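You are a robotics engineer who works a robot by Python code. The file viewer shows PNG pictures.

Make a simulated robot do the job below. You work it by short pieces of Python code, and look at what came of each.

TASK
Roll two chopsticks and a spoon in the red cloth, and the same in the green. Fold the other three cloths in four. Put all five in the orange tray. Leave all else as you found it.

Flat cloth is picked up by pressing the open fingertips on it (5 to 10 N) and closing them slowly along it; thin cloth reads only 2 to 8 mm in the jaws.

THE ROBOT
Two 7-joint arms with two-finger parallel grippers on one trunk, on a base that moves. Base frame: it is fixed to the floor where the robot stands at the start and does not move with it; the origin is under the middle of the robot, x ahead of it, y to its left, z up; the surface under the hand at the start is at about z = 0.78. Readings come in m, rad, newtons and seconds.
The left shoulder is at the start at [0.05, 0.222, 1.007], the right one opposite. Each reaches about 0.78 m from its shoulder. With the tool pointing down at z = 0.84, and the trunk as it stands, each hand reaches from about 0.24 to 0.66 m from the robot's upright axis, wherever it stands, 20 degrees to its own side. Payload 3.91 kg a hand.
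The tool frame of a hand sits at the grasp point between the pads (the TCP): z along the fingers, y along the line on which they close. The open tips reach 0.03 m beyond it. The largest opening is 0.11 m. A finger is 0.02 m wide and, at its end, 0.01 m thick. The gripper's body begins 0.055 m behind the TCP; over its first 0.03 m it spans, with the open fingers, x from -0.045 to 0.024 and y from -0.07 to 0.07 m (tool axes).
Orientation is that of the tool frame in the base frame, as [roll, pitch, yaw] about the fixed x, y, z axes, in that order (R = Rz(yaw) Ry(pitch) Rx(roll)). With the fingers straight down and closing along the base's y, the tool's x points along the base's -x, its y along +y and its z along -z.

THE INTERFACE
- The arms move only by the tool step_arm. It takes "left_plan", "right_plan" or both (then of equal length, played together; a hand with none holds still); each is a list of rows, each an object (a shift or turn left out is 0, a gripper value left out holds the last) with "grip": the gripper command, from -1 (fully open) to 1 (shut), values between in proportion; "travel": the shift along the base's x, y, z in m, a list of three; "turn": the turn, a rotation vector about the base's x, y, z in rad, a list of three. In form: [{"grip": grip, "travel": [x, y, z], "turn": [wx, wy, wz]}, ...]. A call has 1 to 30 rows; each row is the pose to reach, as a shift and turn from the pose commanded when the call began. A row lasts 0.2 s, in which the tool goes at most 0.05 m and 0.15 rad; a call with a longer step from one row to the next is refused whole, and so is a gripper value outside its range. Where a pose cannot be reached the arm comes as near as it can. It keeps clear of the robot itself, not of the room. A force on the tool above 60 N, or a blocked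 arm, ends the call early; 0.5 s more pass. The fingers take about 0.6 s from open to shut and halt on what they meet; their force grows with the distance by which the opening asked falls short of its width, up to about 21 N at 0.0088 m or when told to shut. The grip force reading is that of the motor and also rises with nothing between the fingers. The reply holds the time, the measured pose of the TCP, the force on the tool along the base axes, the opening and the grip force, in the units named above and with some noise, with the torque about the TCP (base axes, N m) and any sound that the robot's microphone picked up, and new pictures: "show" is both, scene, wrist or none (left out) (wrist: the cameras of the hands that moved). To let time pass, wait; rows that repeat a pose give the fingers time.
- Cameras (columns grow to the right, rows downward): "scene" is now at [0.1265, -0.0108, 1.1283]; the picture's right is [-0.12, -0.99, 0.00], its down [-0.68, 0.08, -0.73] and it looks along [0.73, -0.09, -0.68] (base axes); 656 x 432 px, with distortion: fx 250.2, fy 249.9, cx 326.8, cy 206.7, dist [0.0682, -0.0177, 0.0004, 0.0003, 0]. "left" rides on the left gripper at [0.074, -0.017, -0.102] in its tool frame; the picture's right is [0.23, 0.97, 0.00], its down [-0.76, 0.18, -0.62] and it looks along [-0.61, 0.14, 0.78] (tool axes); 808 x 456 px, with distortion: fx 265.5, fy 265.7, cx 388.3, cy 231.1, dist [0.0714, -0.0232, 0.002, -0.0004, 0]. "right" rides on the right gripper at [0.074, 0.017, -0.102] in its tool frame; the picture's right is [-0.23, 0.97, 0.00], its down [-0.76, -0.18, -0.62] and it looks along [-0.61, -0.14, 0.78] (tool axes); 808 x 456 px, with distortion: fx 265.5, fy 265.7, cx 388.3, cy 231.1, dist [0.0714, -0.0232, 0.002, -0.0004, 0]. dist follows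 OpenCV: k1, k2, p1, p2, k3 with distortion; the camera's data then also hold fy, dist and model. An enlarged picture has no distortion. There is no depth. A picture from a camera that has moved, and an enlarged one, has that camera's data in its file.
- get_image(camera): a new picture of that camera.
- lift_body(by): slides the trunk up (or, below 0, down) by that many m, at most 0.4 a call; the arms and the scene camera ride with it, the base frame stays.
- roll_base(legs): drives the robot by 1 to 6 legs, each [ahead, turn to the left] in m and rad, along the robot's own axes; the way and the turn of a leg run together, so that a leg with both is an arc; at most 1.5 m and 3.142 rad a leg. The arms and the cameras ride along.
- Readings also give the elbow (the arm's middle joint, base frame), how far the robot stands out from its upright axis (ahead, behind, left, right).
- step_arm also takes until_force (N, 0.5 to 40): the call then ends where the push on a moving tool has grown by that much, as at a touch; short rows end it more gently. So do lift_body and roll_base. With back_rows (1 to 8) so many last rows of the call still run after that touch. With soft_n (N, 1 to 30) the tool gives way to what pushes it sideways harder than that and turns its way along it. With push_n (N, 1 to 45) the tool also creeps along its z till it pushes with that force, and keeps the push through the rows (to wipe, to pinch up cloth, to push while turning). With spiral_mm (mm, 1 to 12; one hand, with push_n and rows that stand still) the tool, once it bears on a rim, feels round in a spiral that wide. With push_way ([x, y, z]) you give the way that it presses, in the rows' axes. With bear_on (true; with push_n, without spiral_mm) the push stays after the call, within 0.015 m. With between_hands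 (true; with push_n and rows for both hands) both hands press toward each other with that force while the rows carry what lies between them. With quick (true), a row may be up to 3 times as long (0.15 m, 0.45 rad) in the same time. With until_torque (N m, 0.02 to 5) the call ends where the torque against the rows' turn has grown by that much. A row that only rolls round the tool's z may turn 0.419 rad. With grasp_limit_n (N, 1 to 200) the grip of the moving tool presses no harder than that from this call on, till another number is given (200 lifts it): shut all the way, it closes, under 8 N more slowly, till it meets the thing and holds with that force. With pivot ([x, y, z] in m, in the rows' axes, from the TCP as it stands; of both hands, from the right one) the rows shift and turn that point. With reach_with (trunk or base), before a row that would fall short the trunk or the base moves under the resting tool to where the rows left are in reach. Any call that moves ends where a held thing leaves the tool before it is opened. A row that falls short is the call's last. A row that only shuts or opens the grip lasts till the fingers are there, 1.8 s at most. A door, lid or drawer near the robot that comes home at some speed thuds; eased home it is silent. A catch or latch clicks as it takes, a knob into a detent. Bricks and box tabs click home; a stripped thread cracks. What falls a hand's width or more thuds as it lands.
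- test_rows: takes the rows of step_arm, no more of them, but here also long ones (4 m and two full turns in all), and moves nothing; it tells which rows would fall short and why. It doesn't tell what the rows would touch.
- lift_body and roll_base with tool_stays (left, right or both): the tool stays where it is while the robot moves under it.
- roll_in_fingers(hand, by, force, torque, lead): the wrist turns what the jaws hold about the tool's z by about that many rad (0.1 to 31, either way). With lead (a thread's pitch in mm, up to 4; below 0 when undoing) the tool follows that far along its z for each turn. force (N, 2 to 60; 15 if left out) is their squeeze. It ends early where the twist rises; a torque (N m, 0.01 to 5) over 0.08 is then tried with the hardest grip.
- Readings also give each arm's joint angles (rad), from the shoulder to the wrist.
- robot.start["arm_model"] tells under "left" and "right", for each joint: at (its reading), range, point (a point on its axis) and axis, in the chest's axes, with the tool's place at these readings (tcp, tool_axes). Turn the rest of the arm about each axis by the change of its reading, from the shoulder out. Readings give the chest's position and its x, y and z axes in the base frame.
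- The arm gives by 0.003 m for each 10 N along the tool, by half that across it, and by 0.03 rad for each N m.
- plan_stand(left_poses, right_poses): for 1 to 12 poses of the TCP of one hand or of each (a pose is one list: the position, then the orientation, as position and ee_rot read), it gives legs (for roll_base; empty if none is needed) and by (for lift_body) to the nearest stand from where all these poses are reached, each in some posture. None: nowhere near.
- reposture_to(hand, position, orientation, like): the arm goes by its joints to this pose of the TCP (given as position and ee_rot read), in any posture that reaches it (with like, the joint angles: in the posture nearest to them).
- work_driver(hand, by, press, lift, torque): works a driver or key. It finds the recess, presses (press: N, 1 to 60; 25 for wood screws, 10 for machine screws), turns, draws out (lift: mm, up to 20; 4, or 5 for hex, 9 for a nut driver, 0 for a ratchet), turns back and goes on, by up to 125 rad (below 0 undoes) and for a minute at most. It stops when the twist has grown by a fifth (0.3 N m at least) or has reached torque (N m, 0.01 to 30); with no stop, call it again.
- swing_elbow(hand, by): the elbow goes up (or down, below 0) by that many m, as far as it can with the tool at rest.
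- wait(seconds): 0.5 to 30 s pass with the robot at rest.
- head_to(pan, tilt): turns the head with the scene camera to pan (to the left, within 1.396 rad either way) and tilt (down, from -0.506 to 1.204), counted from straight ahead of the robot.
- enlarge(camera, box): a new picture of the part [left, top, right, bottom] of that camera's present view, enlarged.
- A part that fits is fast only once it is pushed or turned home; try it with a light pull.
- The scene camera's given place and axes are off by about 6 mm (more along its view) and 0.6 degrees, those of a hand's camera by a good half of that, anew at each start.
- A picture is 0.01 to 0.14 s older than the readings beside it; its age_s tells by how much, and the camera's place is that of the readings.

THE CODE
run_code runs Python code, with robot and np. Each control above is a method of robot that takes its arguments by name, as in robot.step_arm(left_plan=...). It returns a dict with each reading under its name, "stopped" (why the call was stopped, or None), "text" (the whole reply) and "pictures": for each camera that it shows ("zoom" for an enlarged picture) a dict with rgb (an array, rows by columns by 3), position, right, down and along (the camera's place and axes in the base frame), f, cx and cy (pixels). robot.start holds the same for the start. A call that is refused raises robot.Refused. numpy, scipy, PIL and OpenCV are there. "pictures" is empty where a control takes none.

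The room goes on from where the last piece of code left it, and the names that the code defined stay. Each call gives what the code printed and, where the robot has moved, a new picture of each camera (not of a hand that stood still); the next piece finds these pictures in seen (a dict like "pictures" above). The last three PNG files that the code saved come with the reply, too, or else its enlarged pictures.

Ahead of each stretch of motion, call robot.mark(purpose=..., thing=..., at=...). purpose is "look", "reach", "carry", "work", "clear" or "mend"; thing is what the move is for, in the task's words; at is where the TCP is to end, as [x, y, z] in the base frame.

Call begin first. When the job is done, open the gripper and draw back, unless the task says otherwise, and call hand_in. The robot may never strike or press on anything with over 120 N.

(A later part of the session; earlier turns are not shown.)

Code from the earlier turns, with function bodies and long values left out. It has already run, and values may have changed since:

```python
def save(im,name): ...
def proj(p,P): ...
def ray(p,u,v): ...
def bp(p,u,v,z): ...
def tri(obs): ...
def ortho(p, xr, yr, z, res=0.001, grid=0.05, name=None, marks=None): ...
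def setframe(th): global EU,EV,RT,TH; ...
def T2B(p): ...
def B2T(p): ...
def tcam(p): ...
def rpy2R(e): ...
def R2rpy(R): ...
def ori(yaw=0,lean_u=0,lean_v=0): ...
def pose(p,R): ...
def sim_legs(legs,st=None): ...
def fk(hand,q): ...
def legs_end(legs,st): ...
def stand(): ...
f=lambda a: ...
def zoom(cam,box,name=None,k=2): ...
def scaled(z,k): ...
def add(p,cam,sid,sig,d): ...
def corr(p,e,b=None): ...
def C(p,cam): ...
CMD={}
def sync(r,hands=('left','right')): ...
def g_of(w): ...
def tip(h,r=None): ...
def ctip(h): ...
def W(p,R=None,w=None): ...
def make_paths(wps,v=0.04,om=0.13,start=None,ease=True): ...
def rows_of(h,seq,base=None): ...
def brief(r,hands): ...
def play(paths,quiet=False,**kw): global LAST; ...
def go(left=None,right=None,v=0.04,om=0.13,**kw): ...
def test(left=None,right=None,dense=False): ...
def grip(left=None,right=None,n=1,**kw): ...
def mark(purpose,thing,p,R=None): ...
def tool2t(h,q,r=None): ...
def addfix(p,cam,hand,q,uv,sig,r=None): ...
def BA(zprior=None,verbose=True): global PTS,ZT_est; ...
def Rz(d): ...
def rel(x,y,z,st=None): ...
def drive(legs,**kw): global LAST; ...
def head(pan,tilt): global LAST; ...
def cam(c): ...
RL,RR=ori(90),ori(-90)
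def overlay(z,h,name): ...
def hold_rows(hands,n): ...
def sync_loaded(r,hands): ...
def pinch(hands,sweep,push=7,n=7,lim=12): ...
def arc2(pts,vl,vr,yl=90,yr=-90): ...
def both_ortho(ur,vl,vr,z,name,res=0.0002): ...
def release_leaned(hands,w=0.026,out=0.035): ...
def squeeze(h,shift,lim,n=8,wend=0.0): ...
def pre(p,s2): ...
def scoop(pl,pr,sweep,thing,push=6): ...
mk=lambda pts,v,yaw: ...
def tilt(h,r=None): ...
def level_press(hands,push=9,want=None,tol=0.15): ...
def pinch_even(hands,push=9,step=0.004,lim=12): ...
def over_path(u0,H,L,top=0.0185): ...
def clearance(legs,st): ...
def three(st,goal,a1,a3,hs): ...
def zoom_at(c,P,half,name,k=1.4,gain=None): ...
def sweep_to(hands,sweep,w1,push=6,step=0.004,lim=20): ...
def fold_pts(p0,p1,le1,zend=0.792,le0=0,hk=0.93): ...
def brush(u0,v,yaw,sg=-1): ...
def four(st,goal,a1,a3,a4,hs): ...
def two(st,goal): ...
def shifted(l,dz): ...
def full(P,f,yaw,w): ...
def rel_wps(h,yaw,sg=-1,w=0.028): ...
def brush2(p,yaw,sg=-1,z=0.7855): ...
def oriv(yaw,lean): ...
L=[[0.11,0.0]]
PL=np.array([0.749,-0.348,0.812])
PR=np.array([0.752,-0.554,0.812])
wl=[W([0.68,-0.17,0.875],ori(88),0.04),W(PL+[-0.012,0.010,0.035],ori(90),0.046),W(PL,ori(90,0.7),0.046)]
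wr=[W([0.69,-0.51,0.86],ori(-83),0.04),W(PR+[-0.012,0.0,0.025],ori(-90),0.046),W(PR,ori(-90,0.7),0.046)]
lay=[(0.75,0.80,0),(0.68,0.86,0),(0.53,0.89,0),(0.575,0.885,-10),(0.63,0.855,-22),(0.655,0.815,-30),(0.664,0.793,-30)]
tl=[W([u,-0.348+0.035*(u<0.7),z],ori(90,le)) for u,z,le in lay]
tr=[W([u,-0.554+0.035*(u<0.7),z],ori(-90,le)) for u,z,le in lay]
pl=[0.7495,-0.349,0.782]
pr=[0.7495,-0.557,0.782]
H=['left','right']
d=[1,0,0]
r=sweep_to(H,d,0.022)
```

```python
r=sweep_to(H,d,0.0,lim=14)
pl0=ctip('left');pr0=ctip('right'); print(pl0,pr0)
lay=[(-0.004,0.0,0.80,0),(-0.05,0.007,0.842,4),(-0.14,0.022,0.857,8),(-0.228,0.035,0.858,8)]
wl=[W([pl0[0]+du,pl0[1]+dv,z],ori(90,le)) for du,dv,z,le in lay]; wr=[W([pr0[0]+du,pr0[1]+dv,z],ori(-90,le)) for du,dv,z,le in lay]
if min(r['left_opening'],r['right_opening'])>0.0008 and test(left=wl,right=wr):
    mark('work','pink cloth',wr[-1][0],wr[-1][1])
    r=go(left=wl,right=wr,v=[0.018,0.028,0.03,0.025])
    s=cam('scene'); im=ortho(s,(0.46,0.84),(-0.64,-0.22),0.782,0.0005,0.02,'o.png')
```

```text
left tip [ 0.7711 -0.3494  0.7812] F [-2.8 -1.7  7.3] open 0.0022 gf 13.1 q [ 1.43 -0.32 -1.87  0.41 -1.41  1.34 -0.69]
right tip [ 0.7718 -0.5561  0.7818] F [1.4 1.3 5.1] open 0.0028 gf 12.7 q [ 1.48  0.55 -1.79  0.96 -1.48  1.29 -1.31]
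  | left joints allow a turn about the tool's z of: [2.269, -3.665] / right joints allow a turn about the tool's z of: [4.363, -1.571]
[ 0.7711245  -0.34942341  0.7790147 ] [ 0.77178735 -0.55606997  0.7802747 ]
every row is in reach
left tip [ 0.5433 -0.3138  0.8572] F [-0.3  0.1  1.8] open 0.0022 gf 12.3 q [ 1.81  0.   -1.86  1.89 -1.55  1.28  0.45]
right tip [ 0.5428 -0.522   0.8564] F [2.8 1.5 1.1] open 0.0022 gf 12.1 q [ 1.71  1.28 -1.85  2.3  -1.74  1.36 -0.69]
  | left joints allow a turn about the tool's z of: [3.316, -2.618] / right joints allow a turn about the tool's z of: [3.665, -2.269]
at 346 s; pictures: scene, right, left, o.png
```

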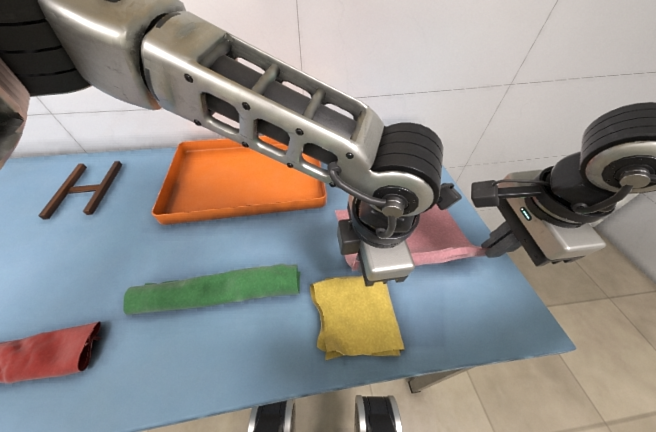

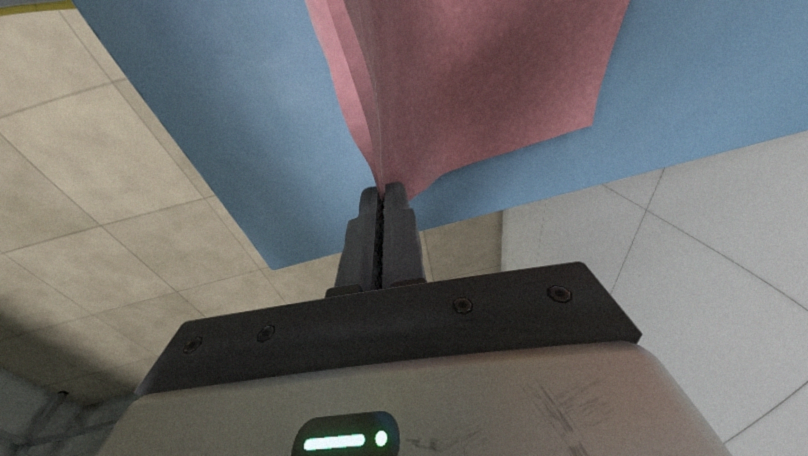

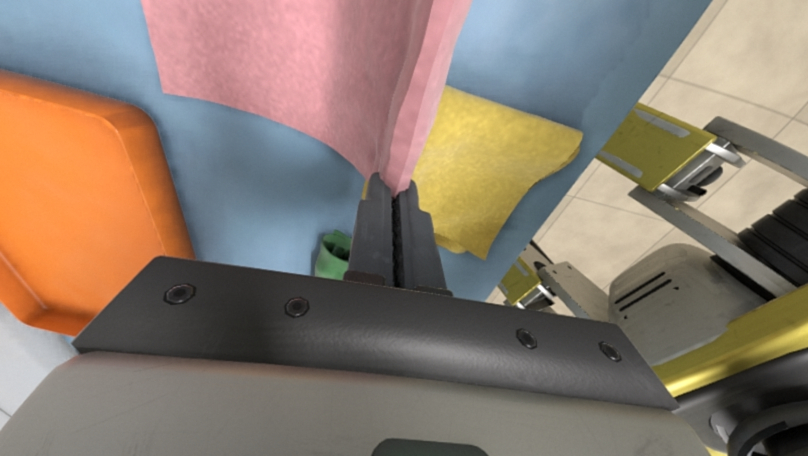

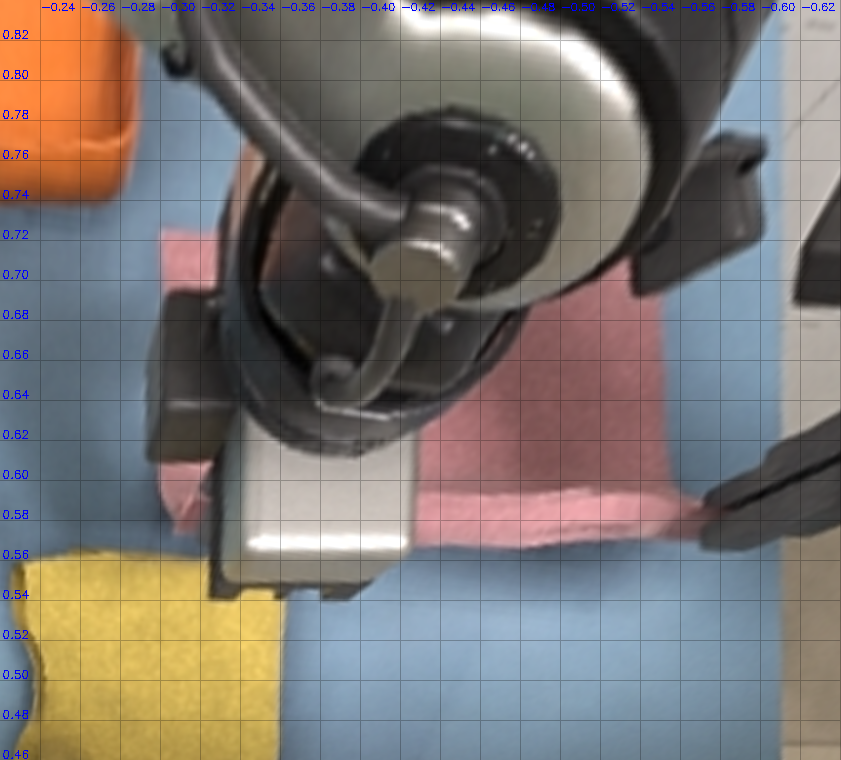

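```python
a=cam('left');b=cam('right')
FL=bp(a,163,93,0.7815);FR=bp(b,592,126,0.7815); print(FL.round(4),FR.round(4))
both_ortho((0.56,0.76),(-0.42,-0.27),(-0.58,-0.43),0.7815,'o.png',0.0003)
for ue in (0.686,0.676):
  for le in (-35,-30,-25):
    print(ue,le,end=' '); test(left=[W([ue,-0.318,0.793],ori(90,le)),W([ue+0.018,-0.318,0.81],ori(90,le+7)),W([ue+0.066,-0.318,0.786],ori(90,2))],right=[W([ue,-0.525,0.793],ori(-90,le)),W([ue+0.018,-0.525,0.81],ori(-90,le+7)),W([ue+0.066,-0.525,0.786],ori(-90,2))])
```

```text
[ 0.7246 -0.299   0.7815] [ 0.7188 -0.5507  0.7815]
0.686 -35 left hand would fall short: row 1, 2 (row 1: the arm is stretched; short by 0.012 m and 0.052 rad; another posture of the arm reaches the last pose; with reach_with the robot looks for a place from which the rows are in reach)
0.686 -30 every row is in reach
0.686 -25 every row is in reach
0.676 -35 left hand would fall short: row 1 (row 1: the arm is stretched; short by 0.006 m and 0.035 rad; another posture of the arm reaches the last pose; with reach_with the robot looks for a place from which the rows are in reach)
0.676 -30 every row is in reach
0.676 -25 every row is in reach
at 346 s; pictures: scene, o.png
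```

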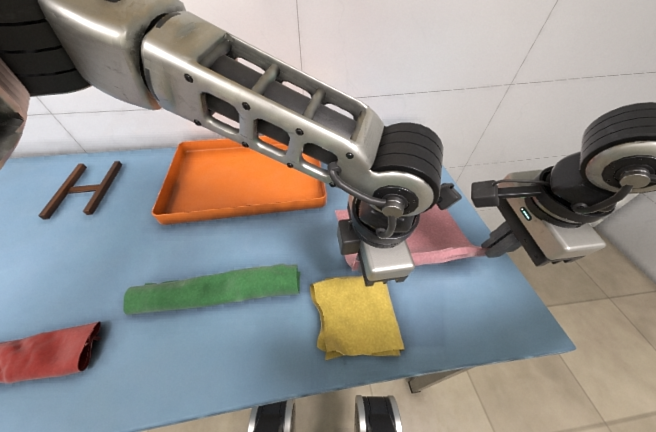

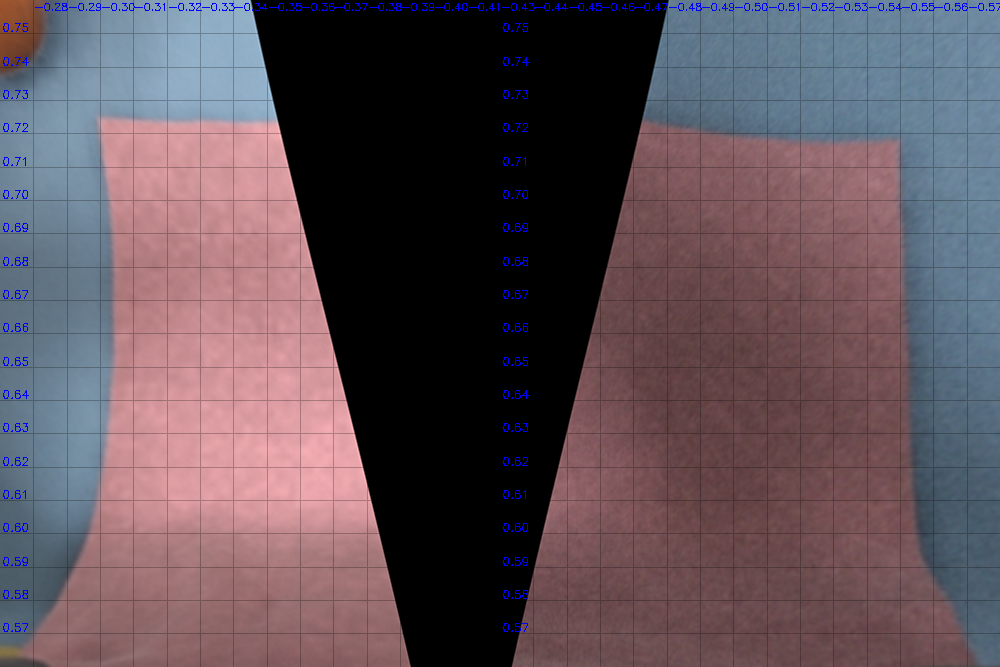

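```python
arc=[(0.595,0.866,-4),(0.648,0.846,-20),(0.677,0.814,-30),(0.688,0.793,-30)]
wl=[W([u,-0.318-0.002*(u>0.6),z],ori(90,le)) for u,z,le in arc]; wr=[W([u-0.005,-0.526-0.002*(u>0.6),z],ori(-90,le)) for u,z,le in arc]
if test(left=wl,right=wr):
    mark('work','pink cloth',wr[-1][0],wr[-1][1])
    r=go(left=wl,right=wr,v=[0.03,0.03,0.025,0.015])
    s=cam('scene'); im=ortho(s,(0.52,0.80),(-0.62,-0.24),0.783,0.0005,0.02,'o.png')
```

```text
left hand would fall short: row 4 (row 4: joint 2, 4 at its end (1 is at the shoulder); short by 0.008 m and 0.0 rad; the last pose is in reach with the trunk moved by -0.05 m; with reach_with the robot looks for a place from which the rows are in reach)
at 346 s; pictures: scene
```

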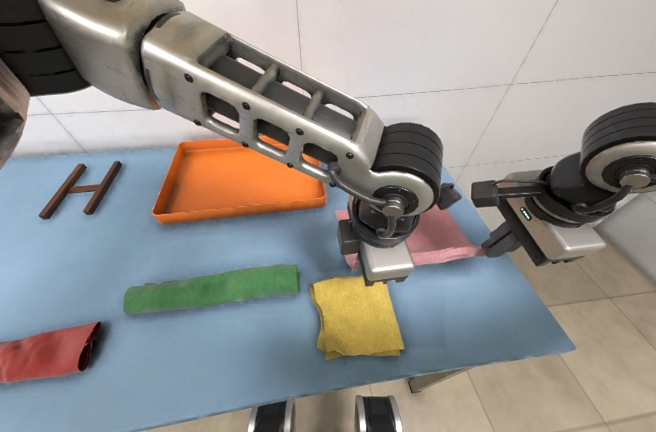

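```python
arc=[(0.531,0.858,8),(0.583,0.866,-4),(0.636,0.846,-19),(0.665,0.814,-28),(0.676,0.793,-28)]
wl=[W([u,-0.3145 if u<0.55 else -0.319,z],ori(90,le)) for u,z,le in arc]; wr=[W([u-0.005*(u>0.55),-0.521 if u<0.55 else -0.527,z],ori(-90,le)) for u,z,le in arc]
if test(left=wl,right=wr):
    mark('work','pink cloth',wr[-1][0],wr[-1][1])
    r=go(left=wl,right=wr,v=[0.01,0.03,0.03,0.025,0.015])
    s=cam('scene'); im=ortho(s,(0.52,0.80),(-0.62,-0.24),0.783,0.0005,0.02,'o.png')
```

```text
every row is in reach
left tip [ 0.676  -0.3188  0.7926] F [-0.6  0.   0.5] open 0.0022 gf 13.2 q [ 1.4  -0.19 -1.77  0.54 -1.13  1.65 -0.71]
right tip [ 0.6704 -0.5276  0.7912] F [0.2 2.7 3. ] open 0.0022 gf 11.8 q [ 1.47  0.47 -1.84  0.93 -1.31  1.73 -1.28]
  | left joints allow a turn about the tool's z of: [2.269, -3.84] / right joints allow a turn about the tool's z of: [4.363, -1.745]
at 348 s; pictures: scene, right, left, o.png
```

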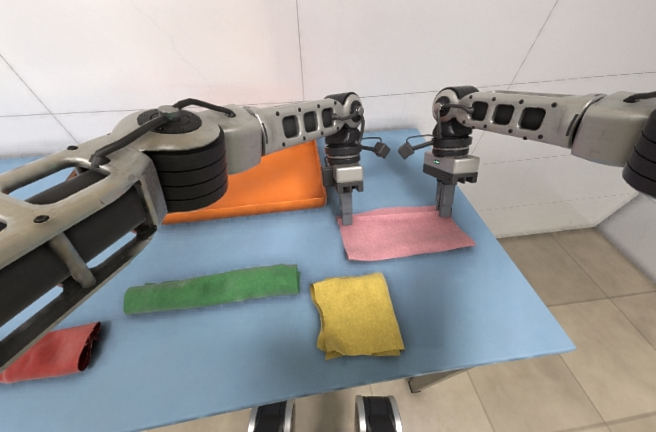

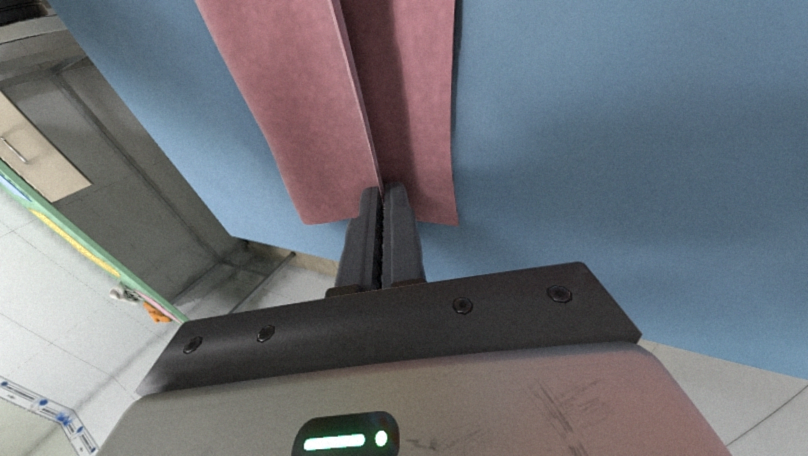

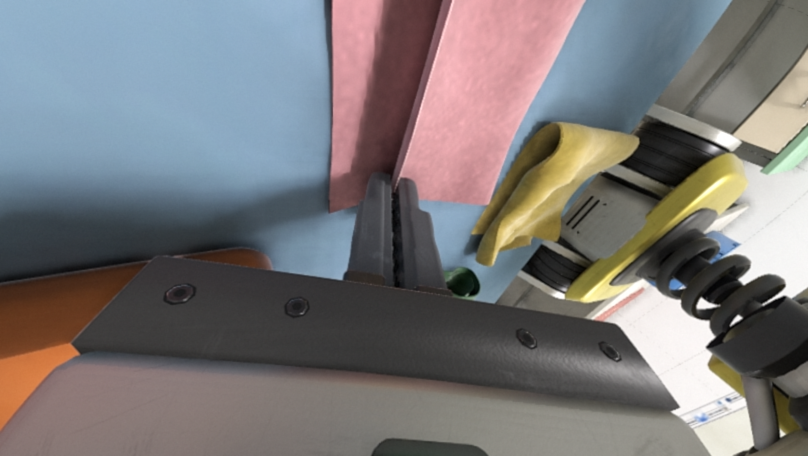

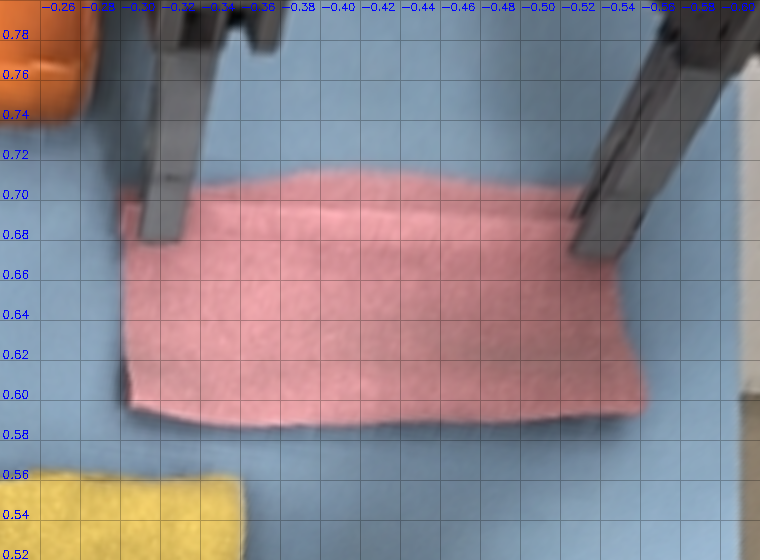

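```python
def rel_wps2(h,yaw,w=0.028):
    R=RT.T@CMD[h][1]; y=R[:,1]*np.sign(R[2,1]); p=ctip(h); p1=p+y*(w-0.002)/2*0.85
    return [W(p1,None,w),W(p1+[0.029,0,0.008],ori(yaw,-22))]
wl=rel_wps2('left',90); wr=rel_wps2('right',-90); print(wl[-1][0],wr[-1][0])
if test(left=wl,right=wr):
    mark('clear','pink cloth',wr[-1][0],wr[-1][1])
    r=go(left=wl,right=wr,v=[0.008,0.015])
    za=zoom_at('left',[0.68,-0.34,0.79],100,'za.png'); zb=zoom_at('right',[0.68,-0.505,0.79],100,'zb.png',gain=0.7)
```

```text
[ 0.69524343 -0.319       0.80618766] [ 0.69024343 -0.527       0.80618766]
every row is in reach
left tip [ 0.6956 -0.318   0.8057] F [-0.8  1.5  0.1] open 0.0291 gf 0.1 q [ 1.45 -0.16 -1.78  0.62 -1.18  1.6  -0.67]
right tip [ 0.69   -0.5284  0.8043] F [0.9 0.7 0.7] open 0.0263 gf 0.1 q [ 1.5   0.5  -1.82  0.98 -1.34  1.67 -1.26]
  | left joints allow a turn about the tool's z of: [2.269, -3.665] / right joints allow a turn about the tool's z of: [4.363, -1.745]
at 350 s; pictures: scene, right, left, za.png, zb.png
```

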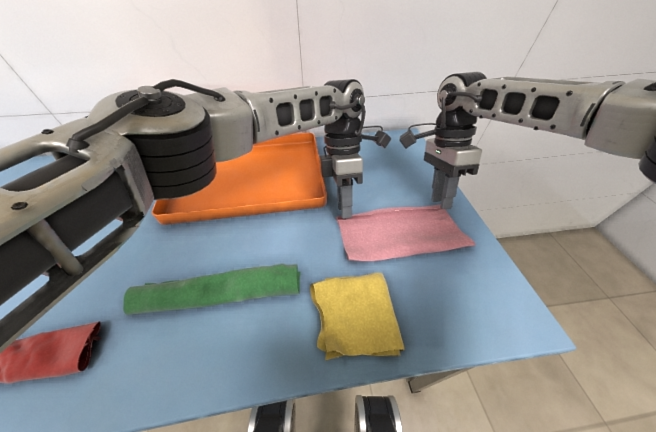

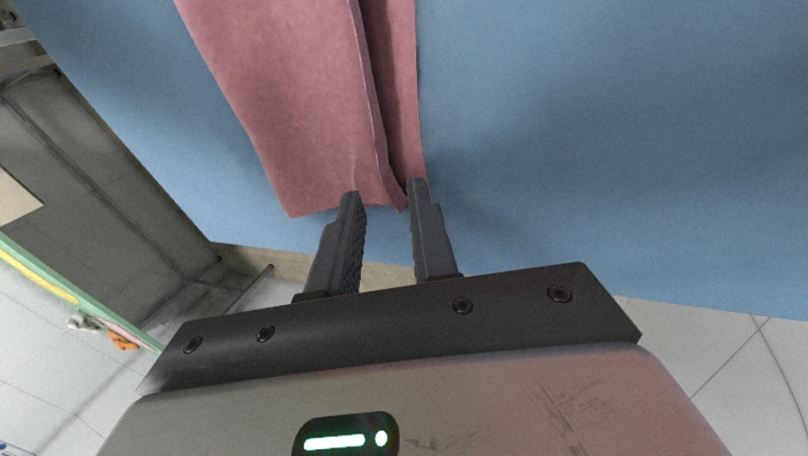

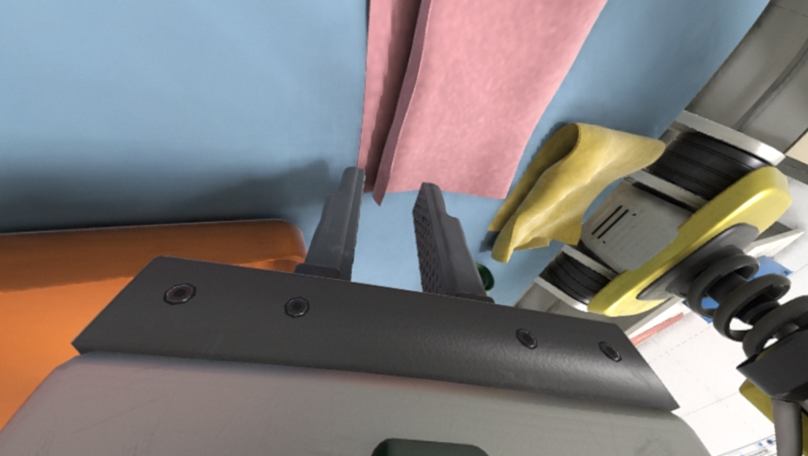

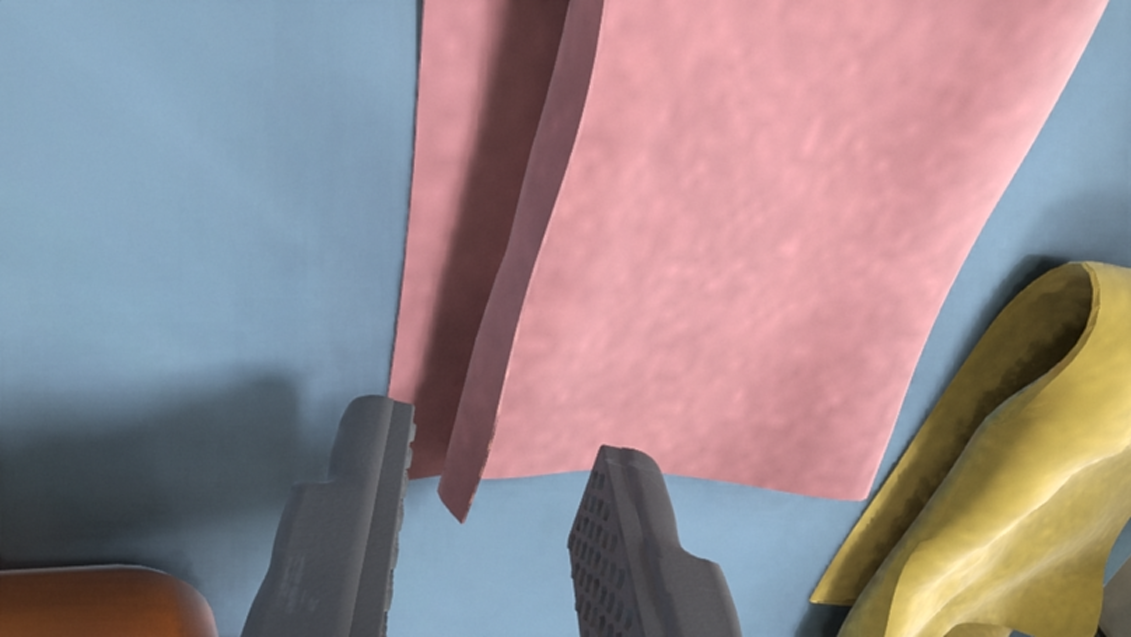

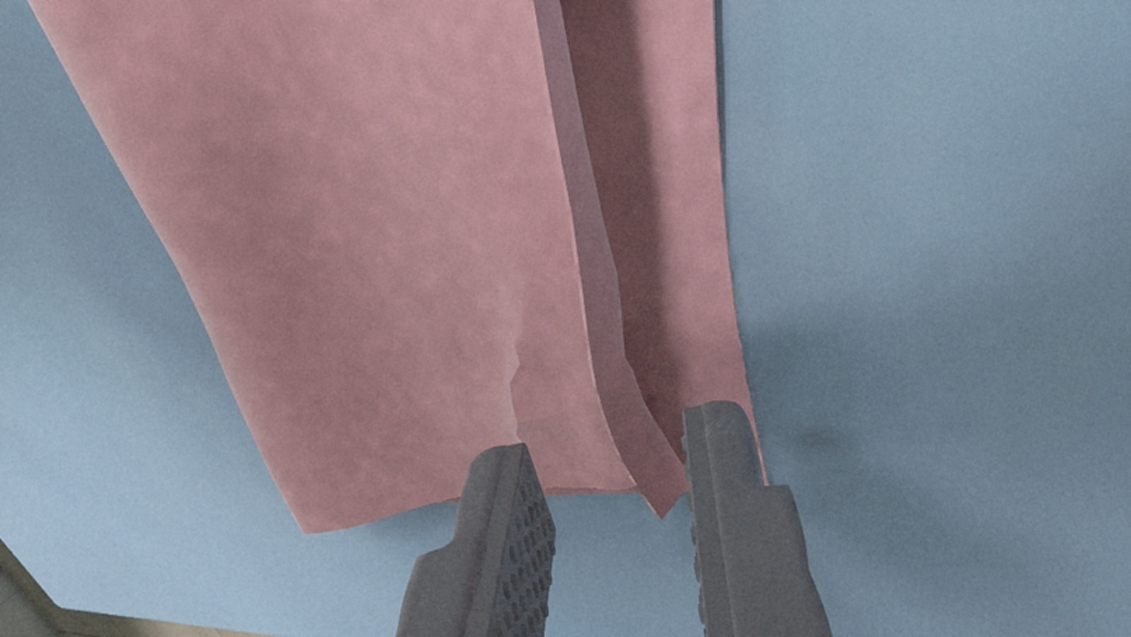

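```python
def brush3(p,yaw,z):
    u,v=p[0],p[1]
    return [W([u+0.007,v,0.7945],ori(yaw,-14)),W([u+0.018,v,z+0.003],ori(yaw,-4)),W([u+0.028,v,z],ori(yaw,2)),W([u+0.042,v,z],ori(yaw,2)),W([u+0.040,v,0.83],ori(yaw,0))]
wl=brush3(ctip('left'),90,0.7845); wr=brush3(ctip('right'),-90,0.7855)
wl2=[W([0.70,-0.25,0.875],ori(90)),W([0.62,-0.05,0.89],ori(90)),W([0.56,0.14,0.88],ori(90))]
wr2=[W([0.715,-0.53,0.848],ori(-65),0.04),W([0.672,-0.531,0.84],ori(-22),0.048),W([0.655,-0.531,0.815],oriv(0,1.9),0.048)]
if test(left=wl+wl2,right=wr+wr2):
    mark('work','pink cloth',wr[3][0],wr[3][1])
    r=go(left=wl,right=wr,v=[0.012,0.010,0.010,0.010,0.03],quiet=True)
    mark('reach','pink cloth',wr2[-1][0],wr2[-1][1])
    r=go(left=wl2,right=wr2,v=0.046)
    z=zoom_at('scene',[0.66,-0.42,0.79],50,'z.png',gain=1.0)
    im=ortho(cam('right'),(0.57,0.75),(-0.60,-0.45),0.782,0.00025,0.01,'o2.png')
```

```text
every row is in reach
left tip [0.5597 0.1405 0.8793] F [-0.3 -1.7  0.8] open 0.0291 gf 0.1 q [ 2.03  1.8  -1.99  2.3  -1.63  1.66 -0.91]
right tip [ 0.655  -0.5322  0.8128] F [3.  1.2 0.2] open 0.0476 gf 0.2 q [ 1.58  0.92 -1.83  1.68 -1.56  1.31 -2.53]
  | left joints allow a turn about the tool's z of: [2.094, -3.84] / right joints allow a turn about the tool's z of: [5.411, -0.349]
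at 355 s; pictures: scene, right, left, z.png, o2.png
```

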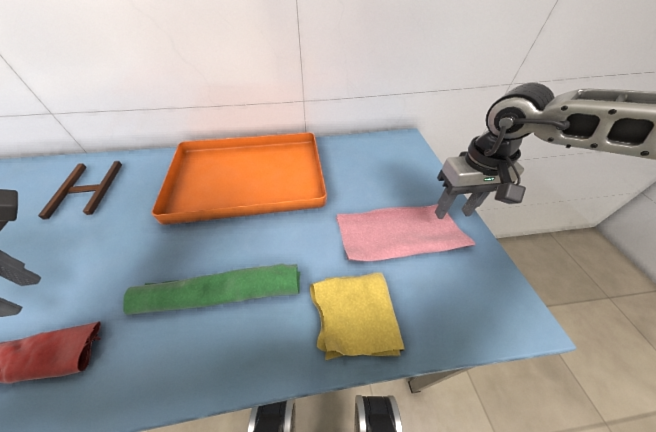

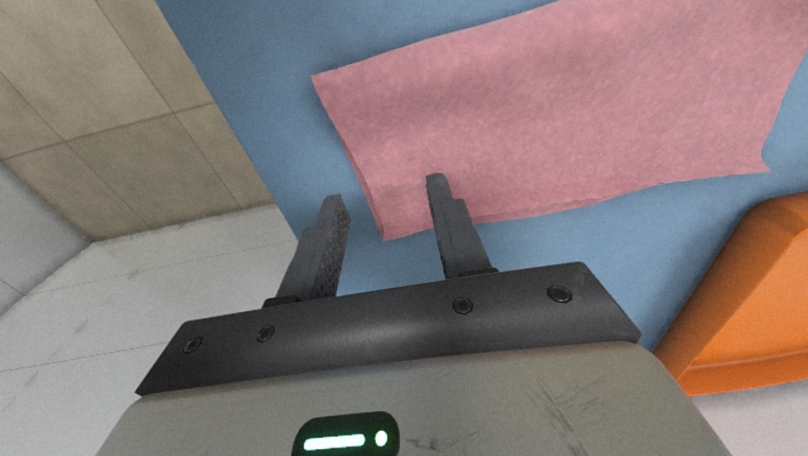

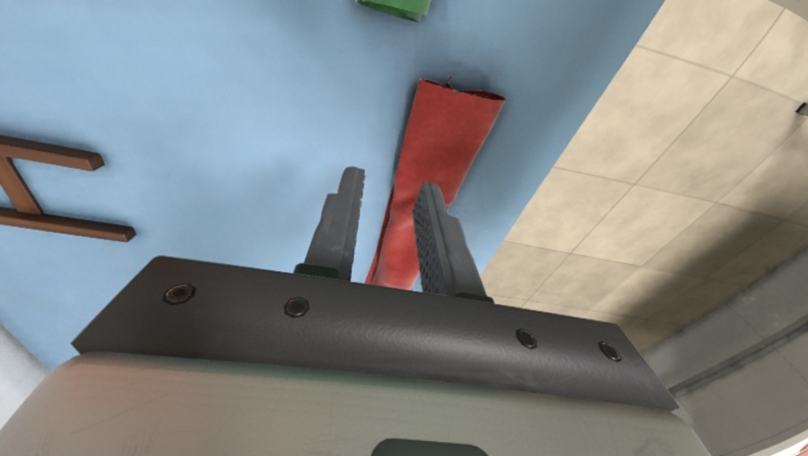

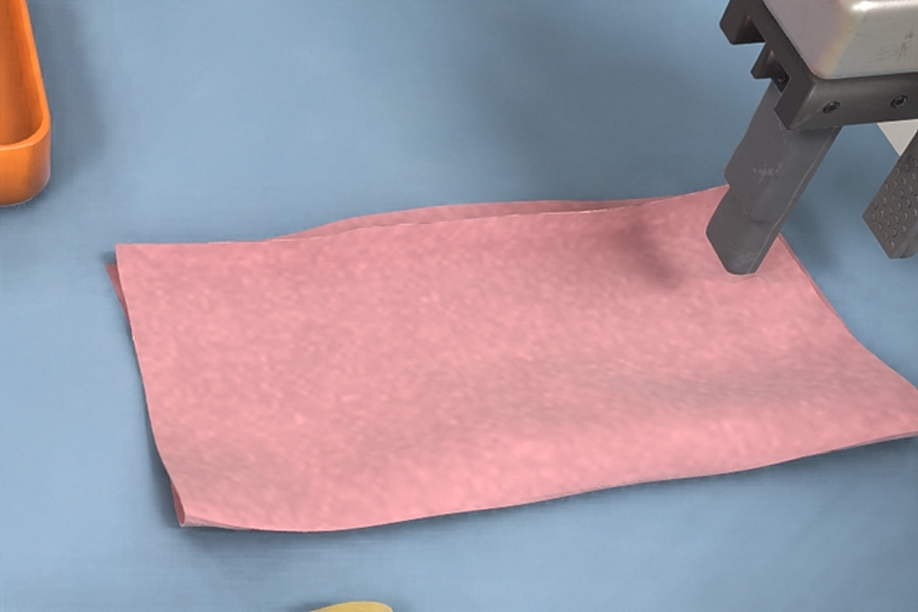

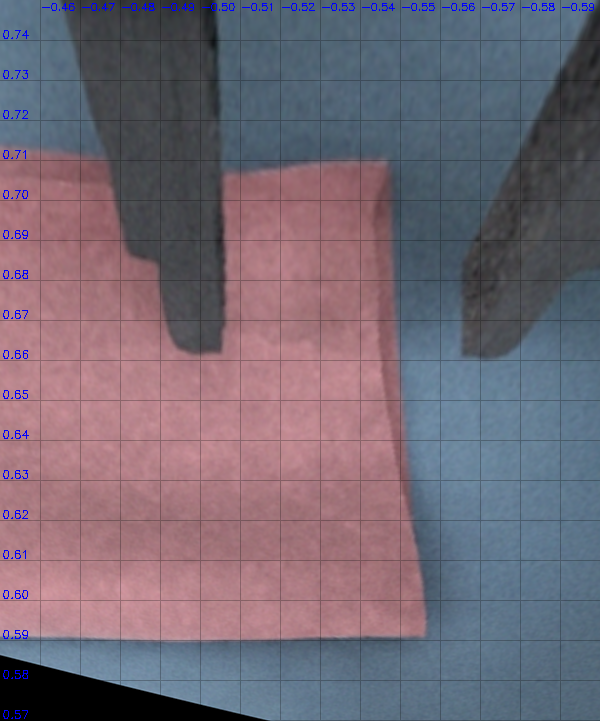

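```python
s=cam('scene'); zs=C(z,'scene'); print(bp(zs,107,265,0.781).round(3),bp(zs,180,525,0.783).round(3),bp(zs,142,400,0.783).round(3))
y2=2
pr=np.array([0.652,-0.5295,0.7835])
fr=fold_pts([0.652,-0.508],[0.650,-0.336],-36,0.795)
if test(right=[W(pr,oriv(y2,1.9))]+[W(p,oriv(y2,le)) for p,le in fr]+[W([0.69,-0.30,0.802]),W([0.69,-0.30,0.84],oriv(y2,-25))]):
    r=go(right=[W(pr+[0,0,0.012],oriv(y2,1.9)),W(pr+[0,0,0.0005])],v=[0.015,0.008],quiet=True)
    mark('work','pink cloth',pr,oriv(y2,1.9))
    H=['right']
    r=play(hold_rows(H,4),push_n=6.5); sync_loaded(r,H); print(tilt('right'))
    d=[-np.sin(np.radians(y2)),np.cos(np.radians(y2)),0]
    r=sweep_to(H,d,0.022)
    zb=zoom_at('right',[0.652,-0.52,0.785],70,'zb.png',gain=0.7)
```

```text
[ 0.704 -0.299  0.781] [ 0.596 -0.304  0.783] [ 0.644 -0.301  0.783]
every row is in reach
right tip [ 0.6517 -0.5308  0.7808] F [ 0.3 -0.5  7. ] open 0.0476 gf 0.0 q [ 1.52  0.9  -1.84  1.66 -1.61  1.25 -2.55]
  | right joints allow a turn about the tool's z of: [5.585, -0.349]
[-0.16  1.52]
right tip [ 0.6521 -0.5183  0.781 ] F [ 1.1 -1.   6. ] open 0.0221 gf 0.0 q [ 1.52  0.88 -1.84  1.67 -1.61  1.25 -2.52]
  | right joints allow a turn about the tool's z of: [5.411, -0.349]
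at 359 s; pictures: scene, right, zb.png
```

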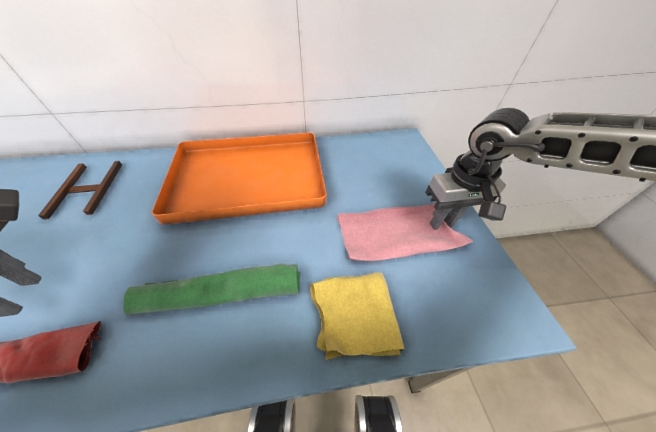

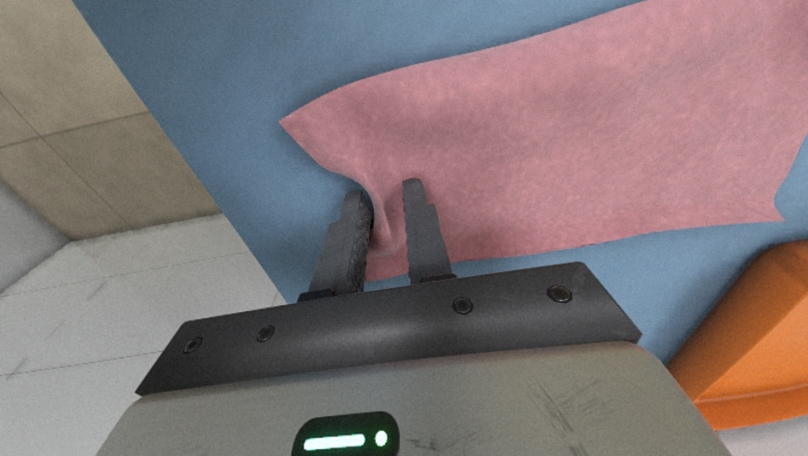

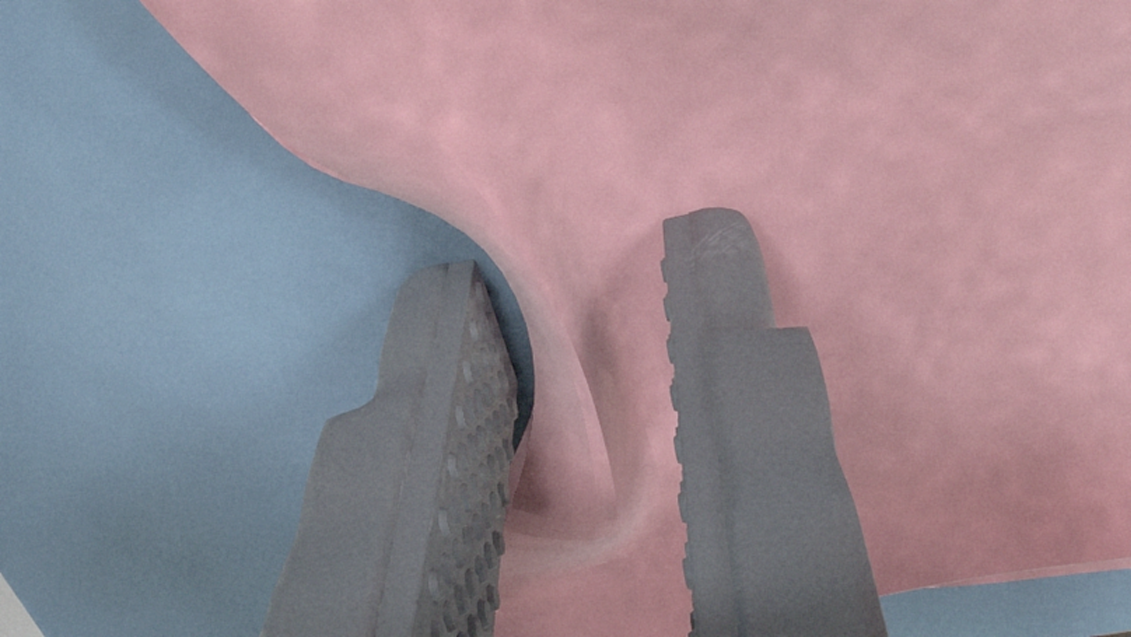

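```python
r=sweep_to(H,d,0.0,lim=14)
pr0=ctip('right')
fr=fold_pts(pr0[:2],[0.650,-0.336],-36,0.795)
wr=[W(p,oriv(y2,le)) for p,le in fr]
if r['right_opening']>0.001:
    mark('work','pink cloth',wr[-1][0],wr[-1][1])
    r=go(right=wr[:2],v=[0.015,0.025])
zb=zoom_at('right',tip('right')+[0,0,-0.01],90,'zb.png',gain=0.7)
z=zoom_at('scene',[0.65,-0.46,0.81],45,'z.png',gain=1.3)
```

```text
right tip [ 0.652  -0.5083  0.7812] F [ 2.  -1.5  4.7] open 0.0045 gf 12.7 q [ 1.52  0.86 -1.84  1.69 -1.62  1.25 -2.48]
  | right joints allow a turn about the tool's z of: [5.411, -0.524]
right tip [ 0.6503 -0.4824  0.8383] F [ 0.7  0.  -1.5] open 0.0045 gf 12.3 q [ 1.65  0.72 -1.84  1.79 -1.69  1.5  -2.24]
  | right joints allow a turn about the tool's z of: [5.236, -0.698]
at 363 s; pictures: scene, right, zb.png, z.png
```

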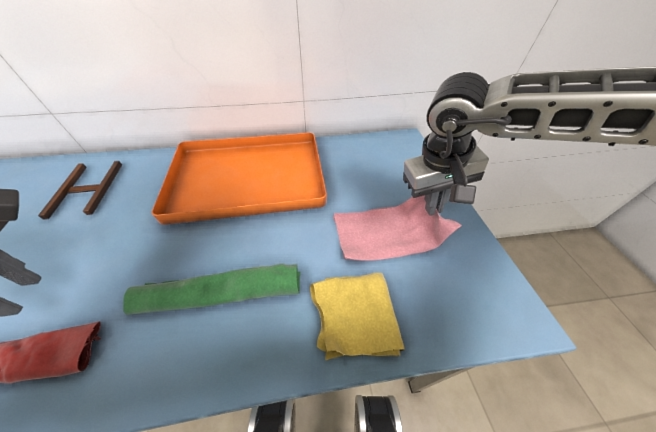

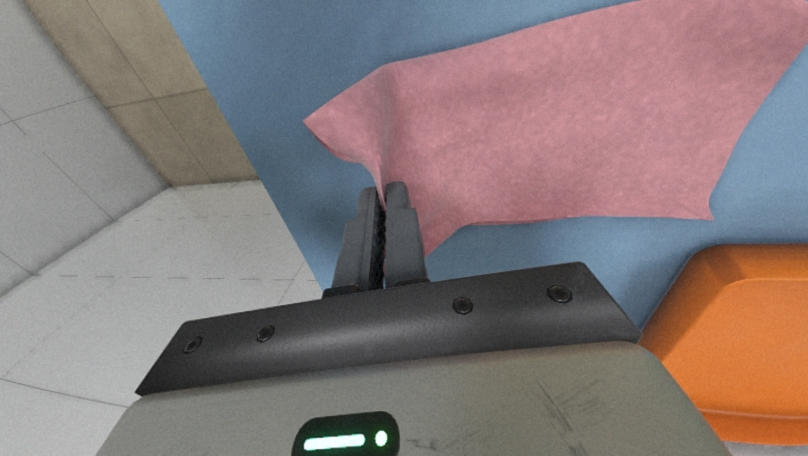

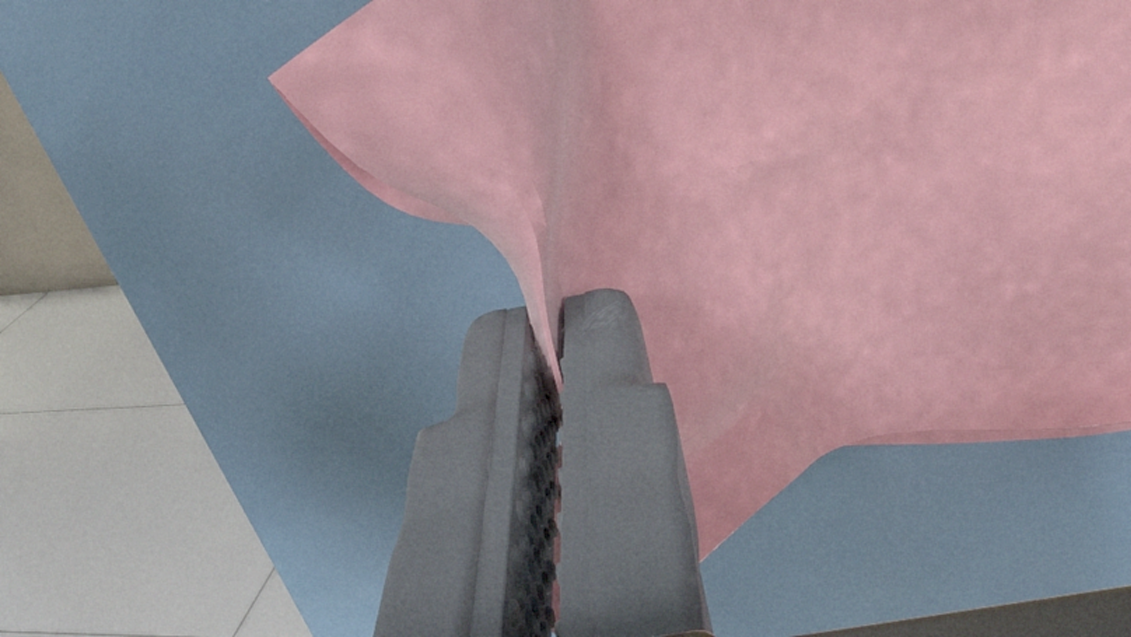

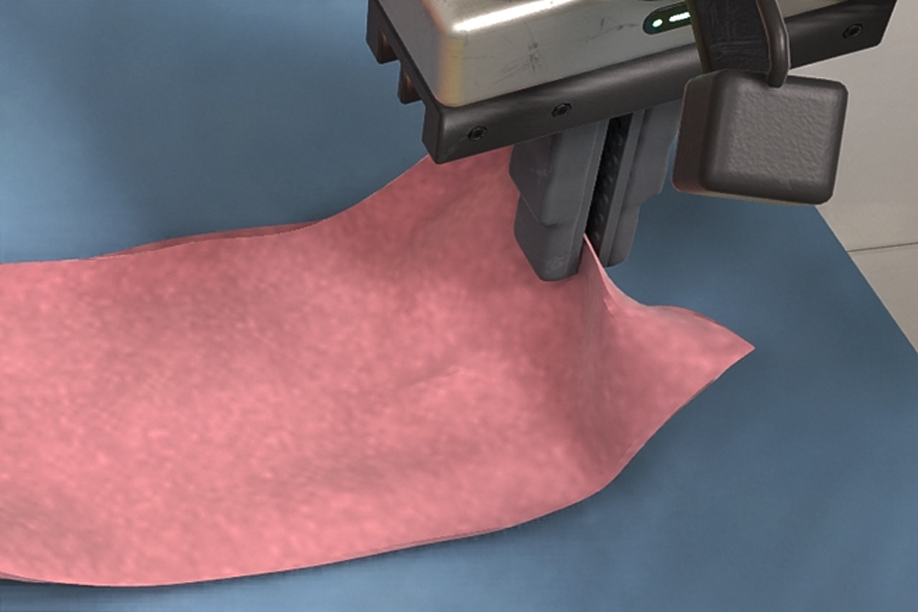

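```python
s=cam('scene'); print(bp(s,333,214,0.781).round(3),bp(s,345,258,0.783).round(3))
wr=[W(p+np.array([0,0.004*min(1,i/5),0]),R_,w_) for i,(p,R_,w_) in enumerate(wr)]
r=go(right=wr[2:],v=[0.035,0.035,0.03,0.025,0.015])
im=ortho(cam('right'),(0.55,0.75),(-0.47,-0.26),0.784,0.00025,0.01,'o2.png')
z=zoom_at('scene',[0.65,-0.35,0.79],45,'z.png',gain=1.3)
```

```text
[ 0.714 -0.295  0.781] [ 0.6   -0.299  0.783]
right tip [ 0.6486 -0.3319  0.7935] F [-1.7 -0.6  1. ] open 0.0042 gf 12.6 q [ 1.57 -0.04 -2.03  1.41 -1.68  1.72 -1.86]
  | right joints allow a turn about the tool's z of: [4.887, -1.047]
at 365 s; pictures: scene, right, o2.png, z.png
```

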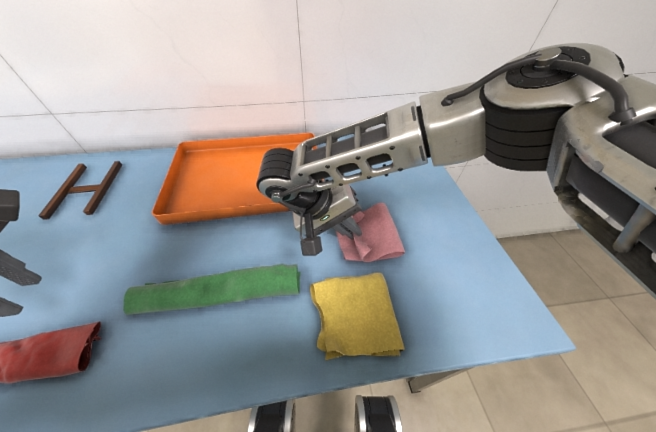

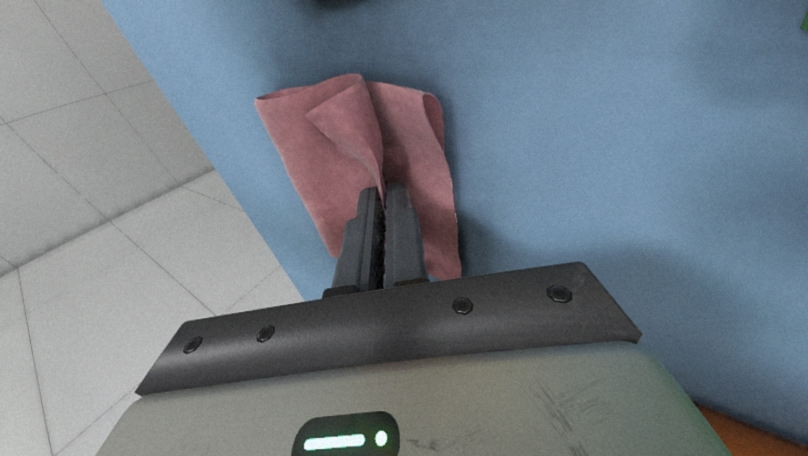

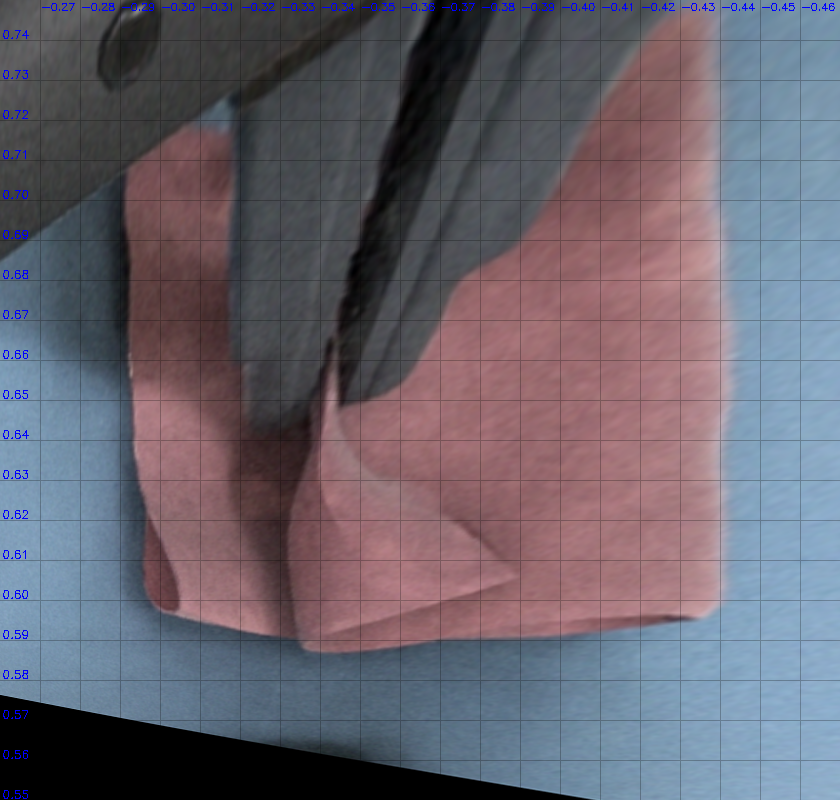

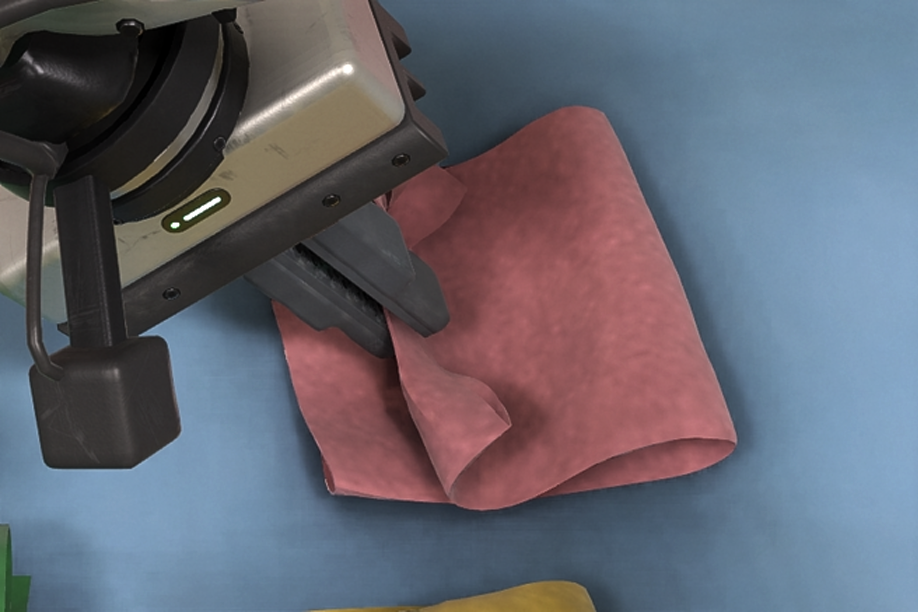

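```python
R=RT.T@CMD['right'][1]; y=R[:,1]*np.sign(R[2,1]); p=ctip('right'); w=0.03
p1=p+y*(w-0.004)/2*0.85
wp=[W(p1,None,w),W(p1+[0,0.03,0.007],oriv(y2,-26))]
mark('clear','pink cloth',wp[-1][0],wp[-1][1])
r=go(right=wp,v=[0.008,0.014])
z=zoom_at('scene',[0.65,-0.35,0.79],45,'z.png',gain=1.0)
zb=zoom_at('right',[0.64,-0.33,0.79],110,'zb.png',gain=0.7)
```

```text
right tip [ 0.6491 -0.3106  0.8069] F [ 0.2  0.2 -0.3] open 0.0302 gf 0.1 q [ 1.6   0.02 -1.94  1.47 -1.65  1.64 -1.87]
  | right joints allow a turn about the tool's z of: [4.887, -1.047]
at 366 s; pictures: scene, right, z.png, zb.png
```

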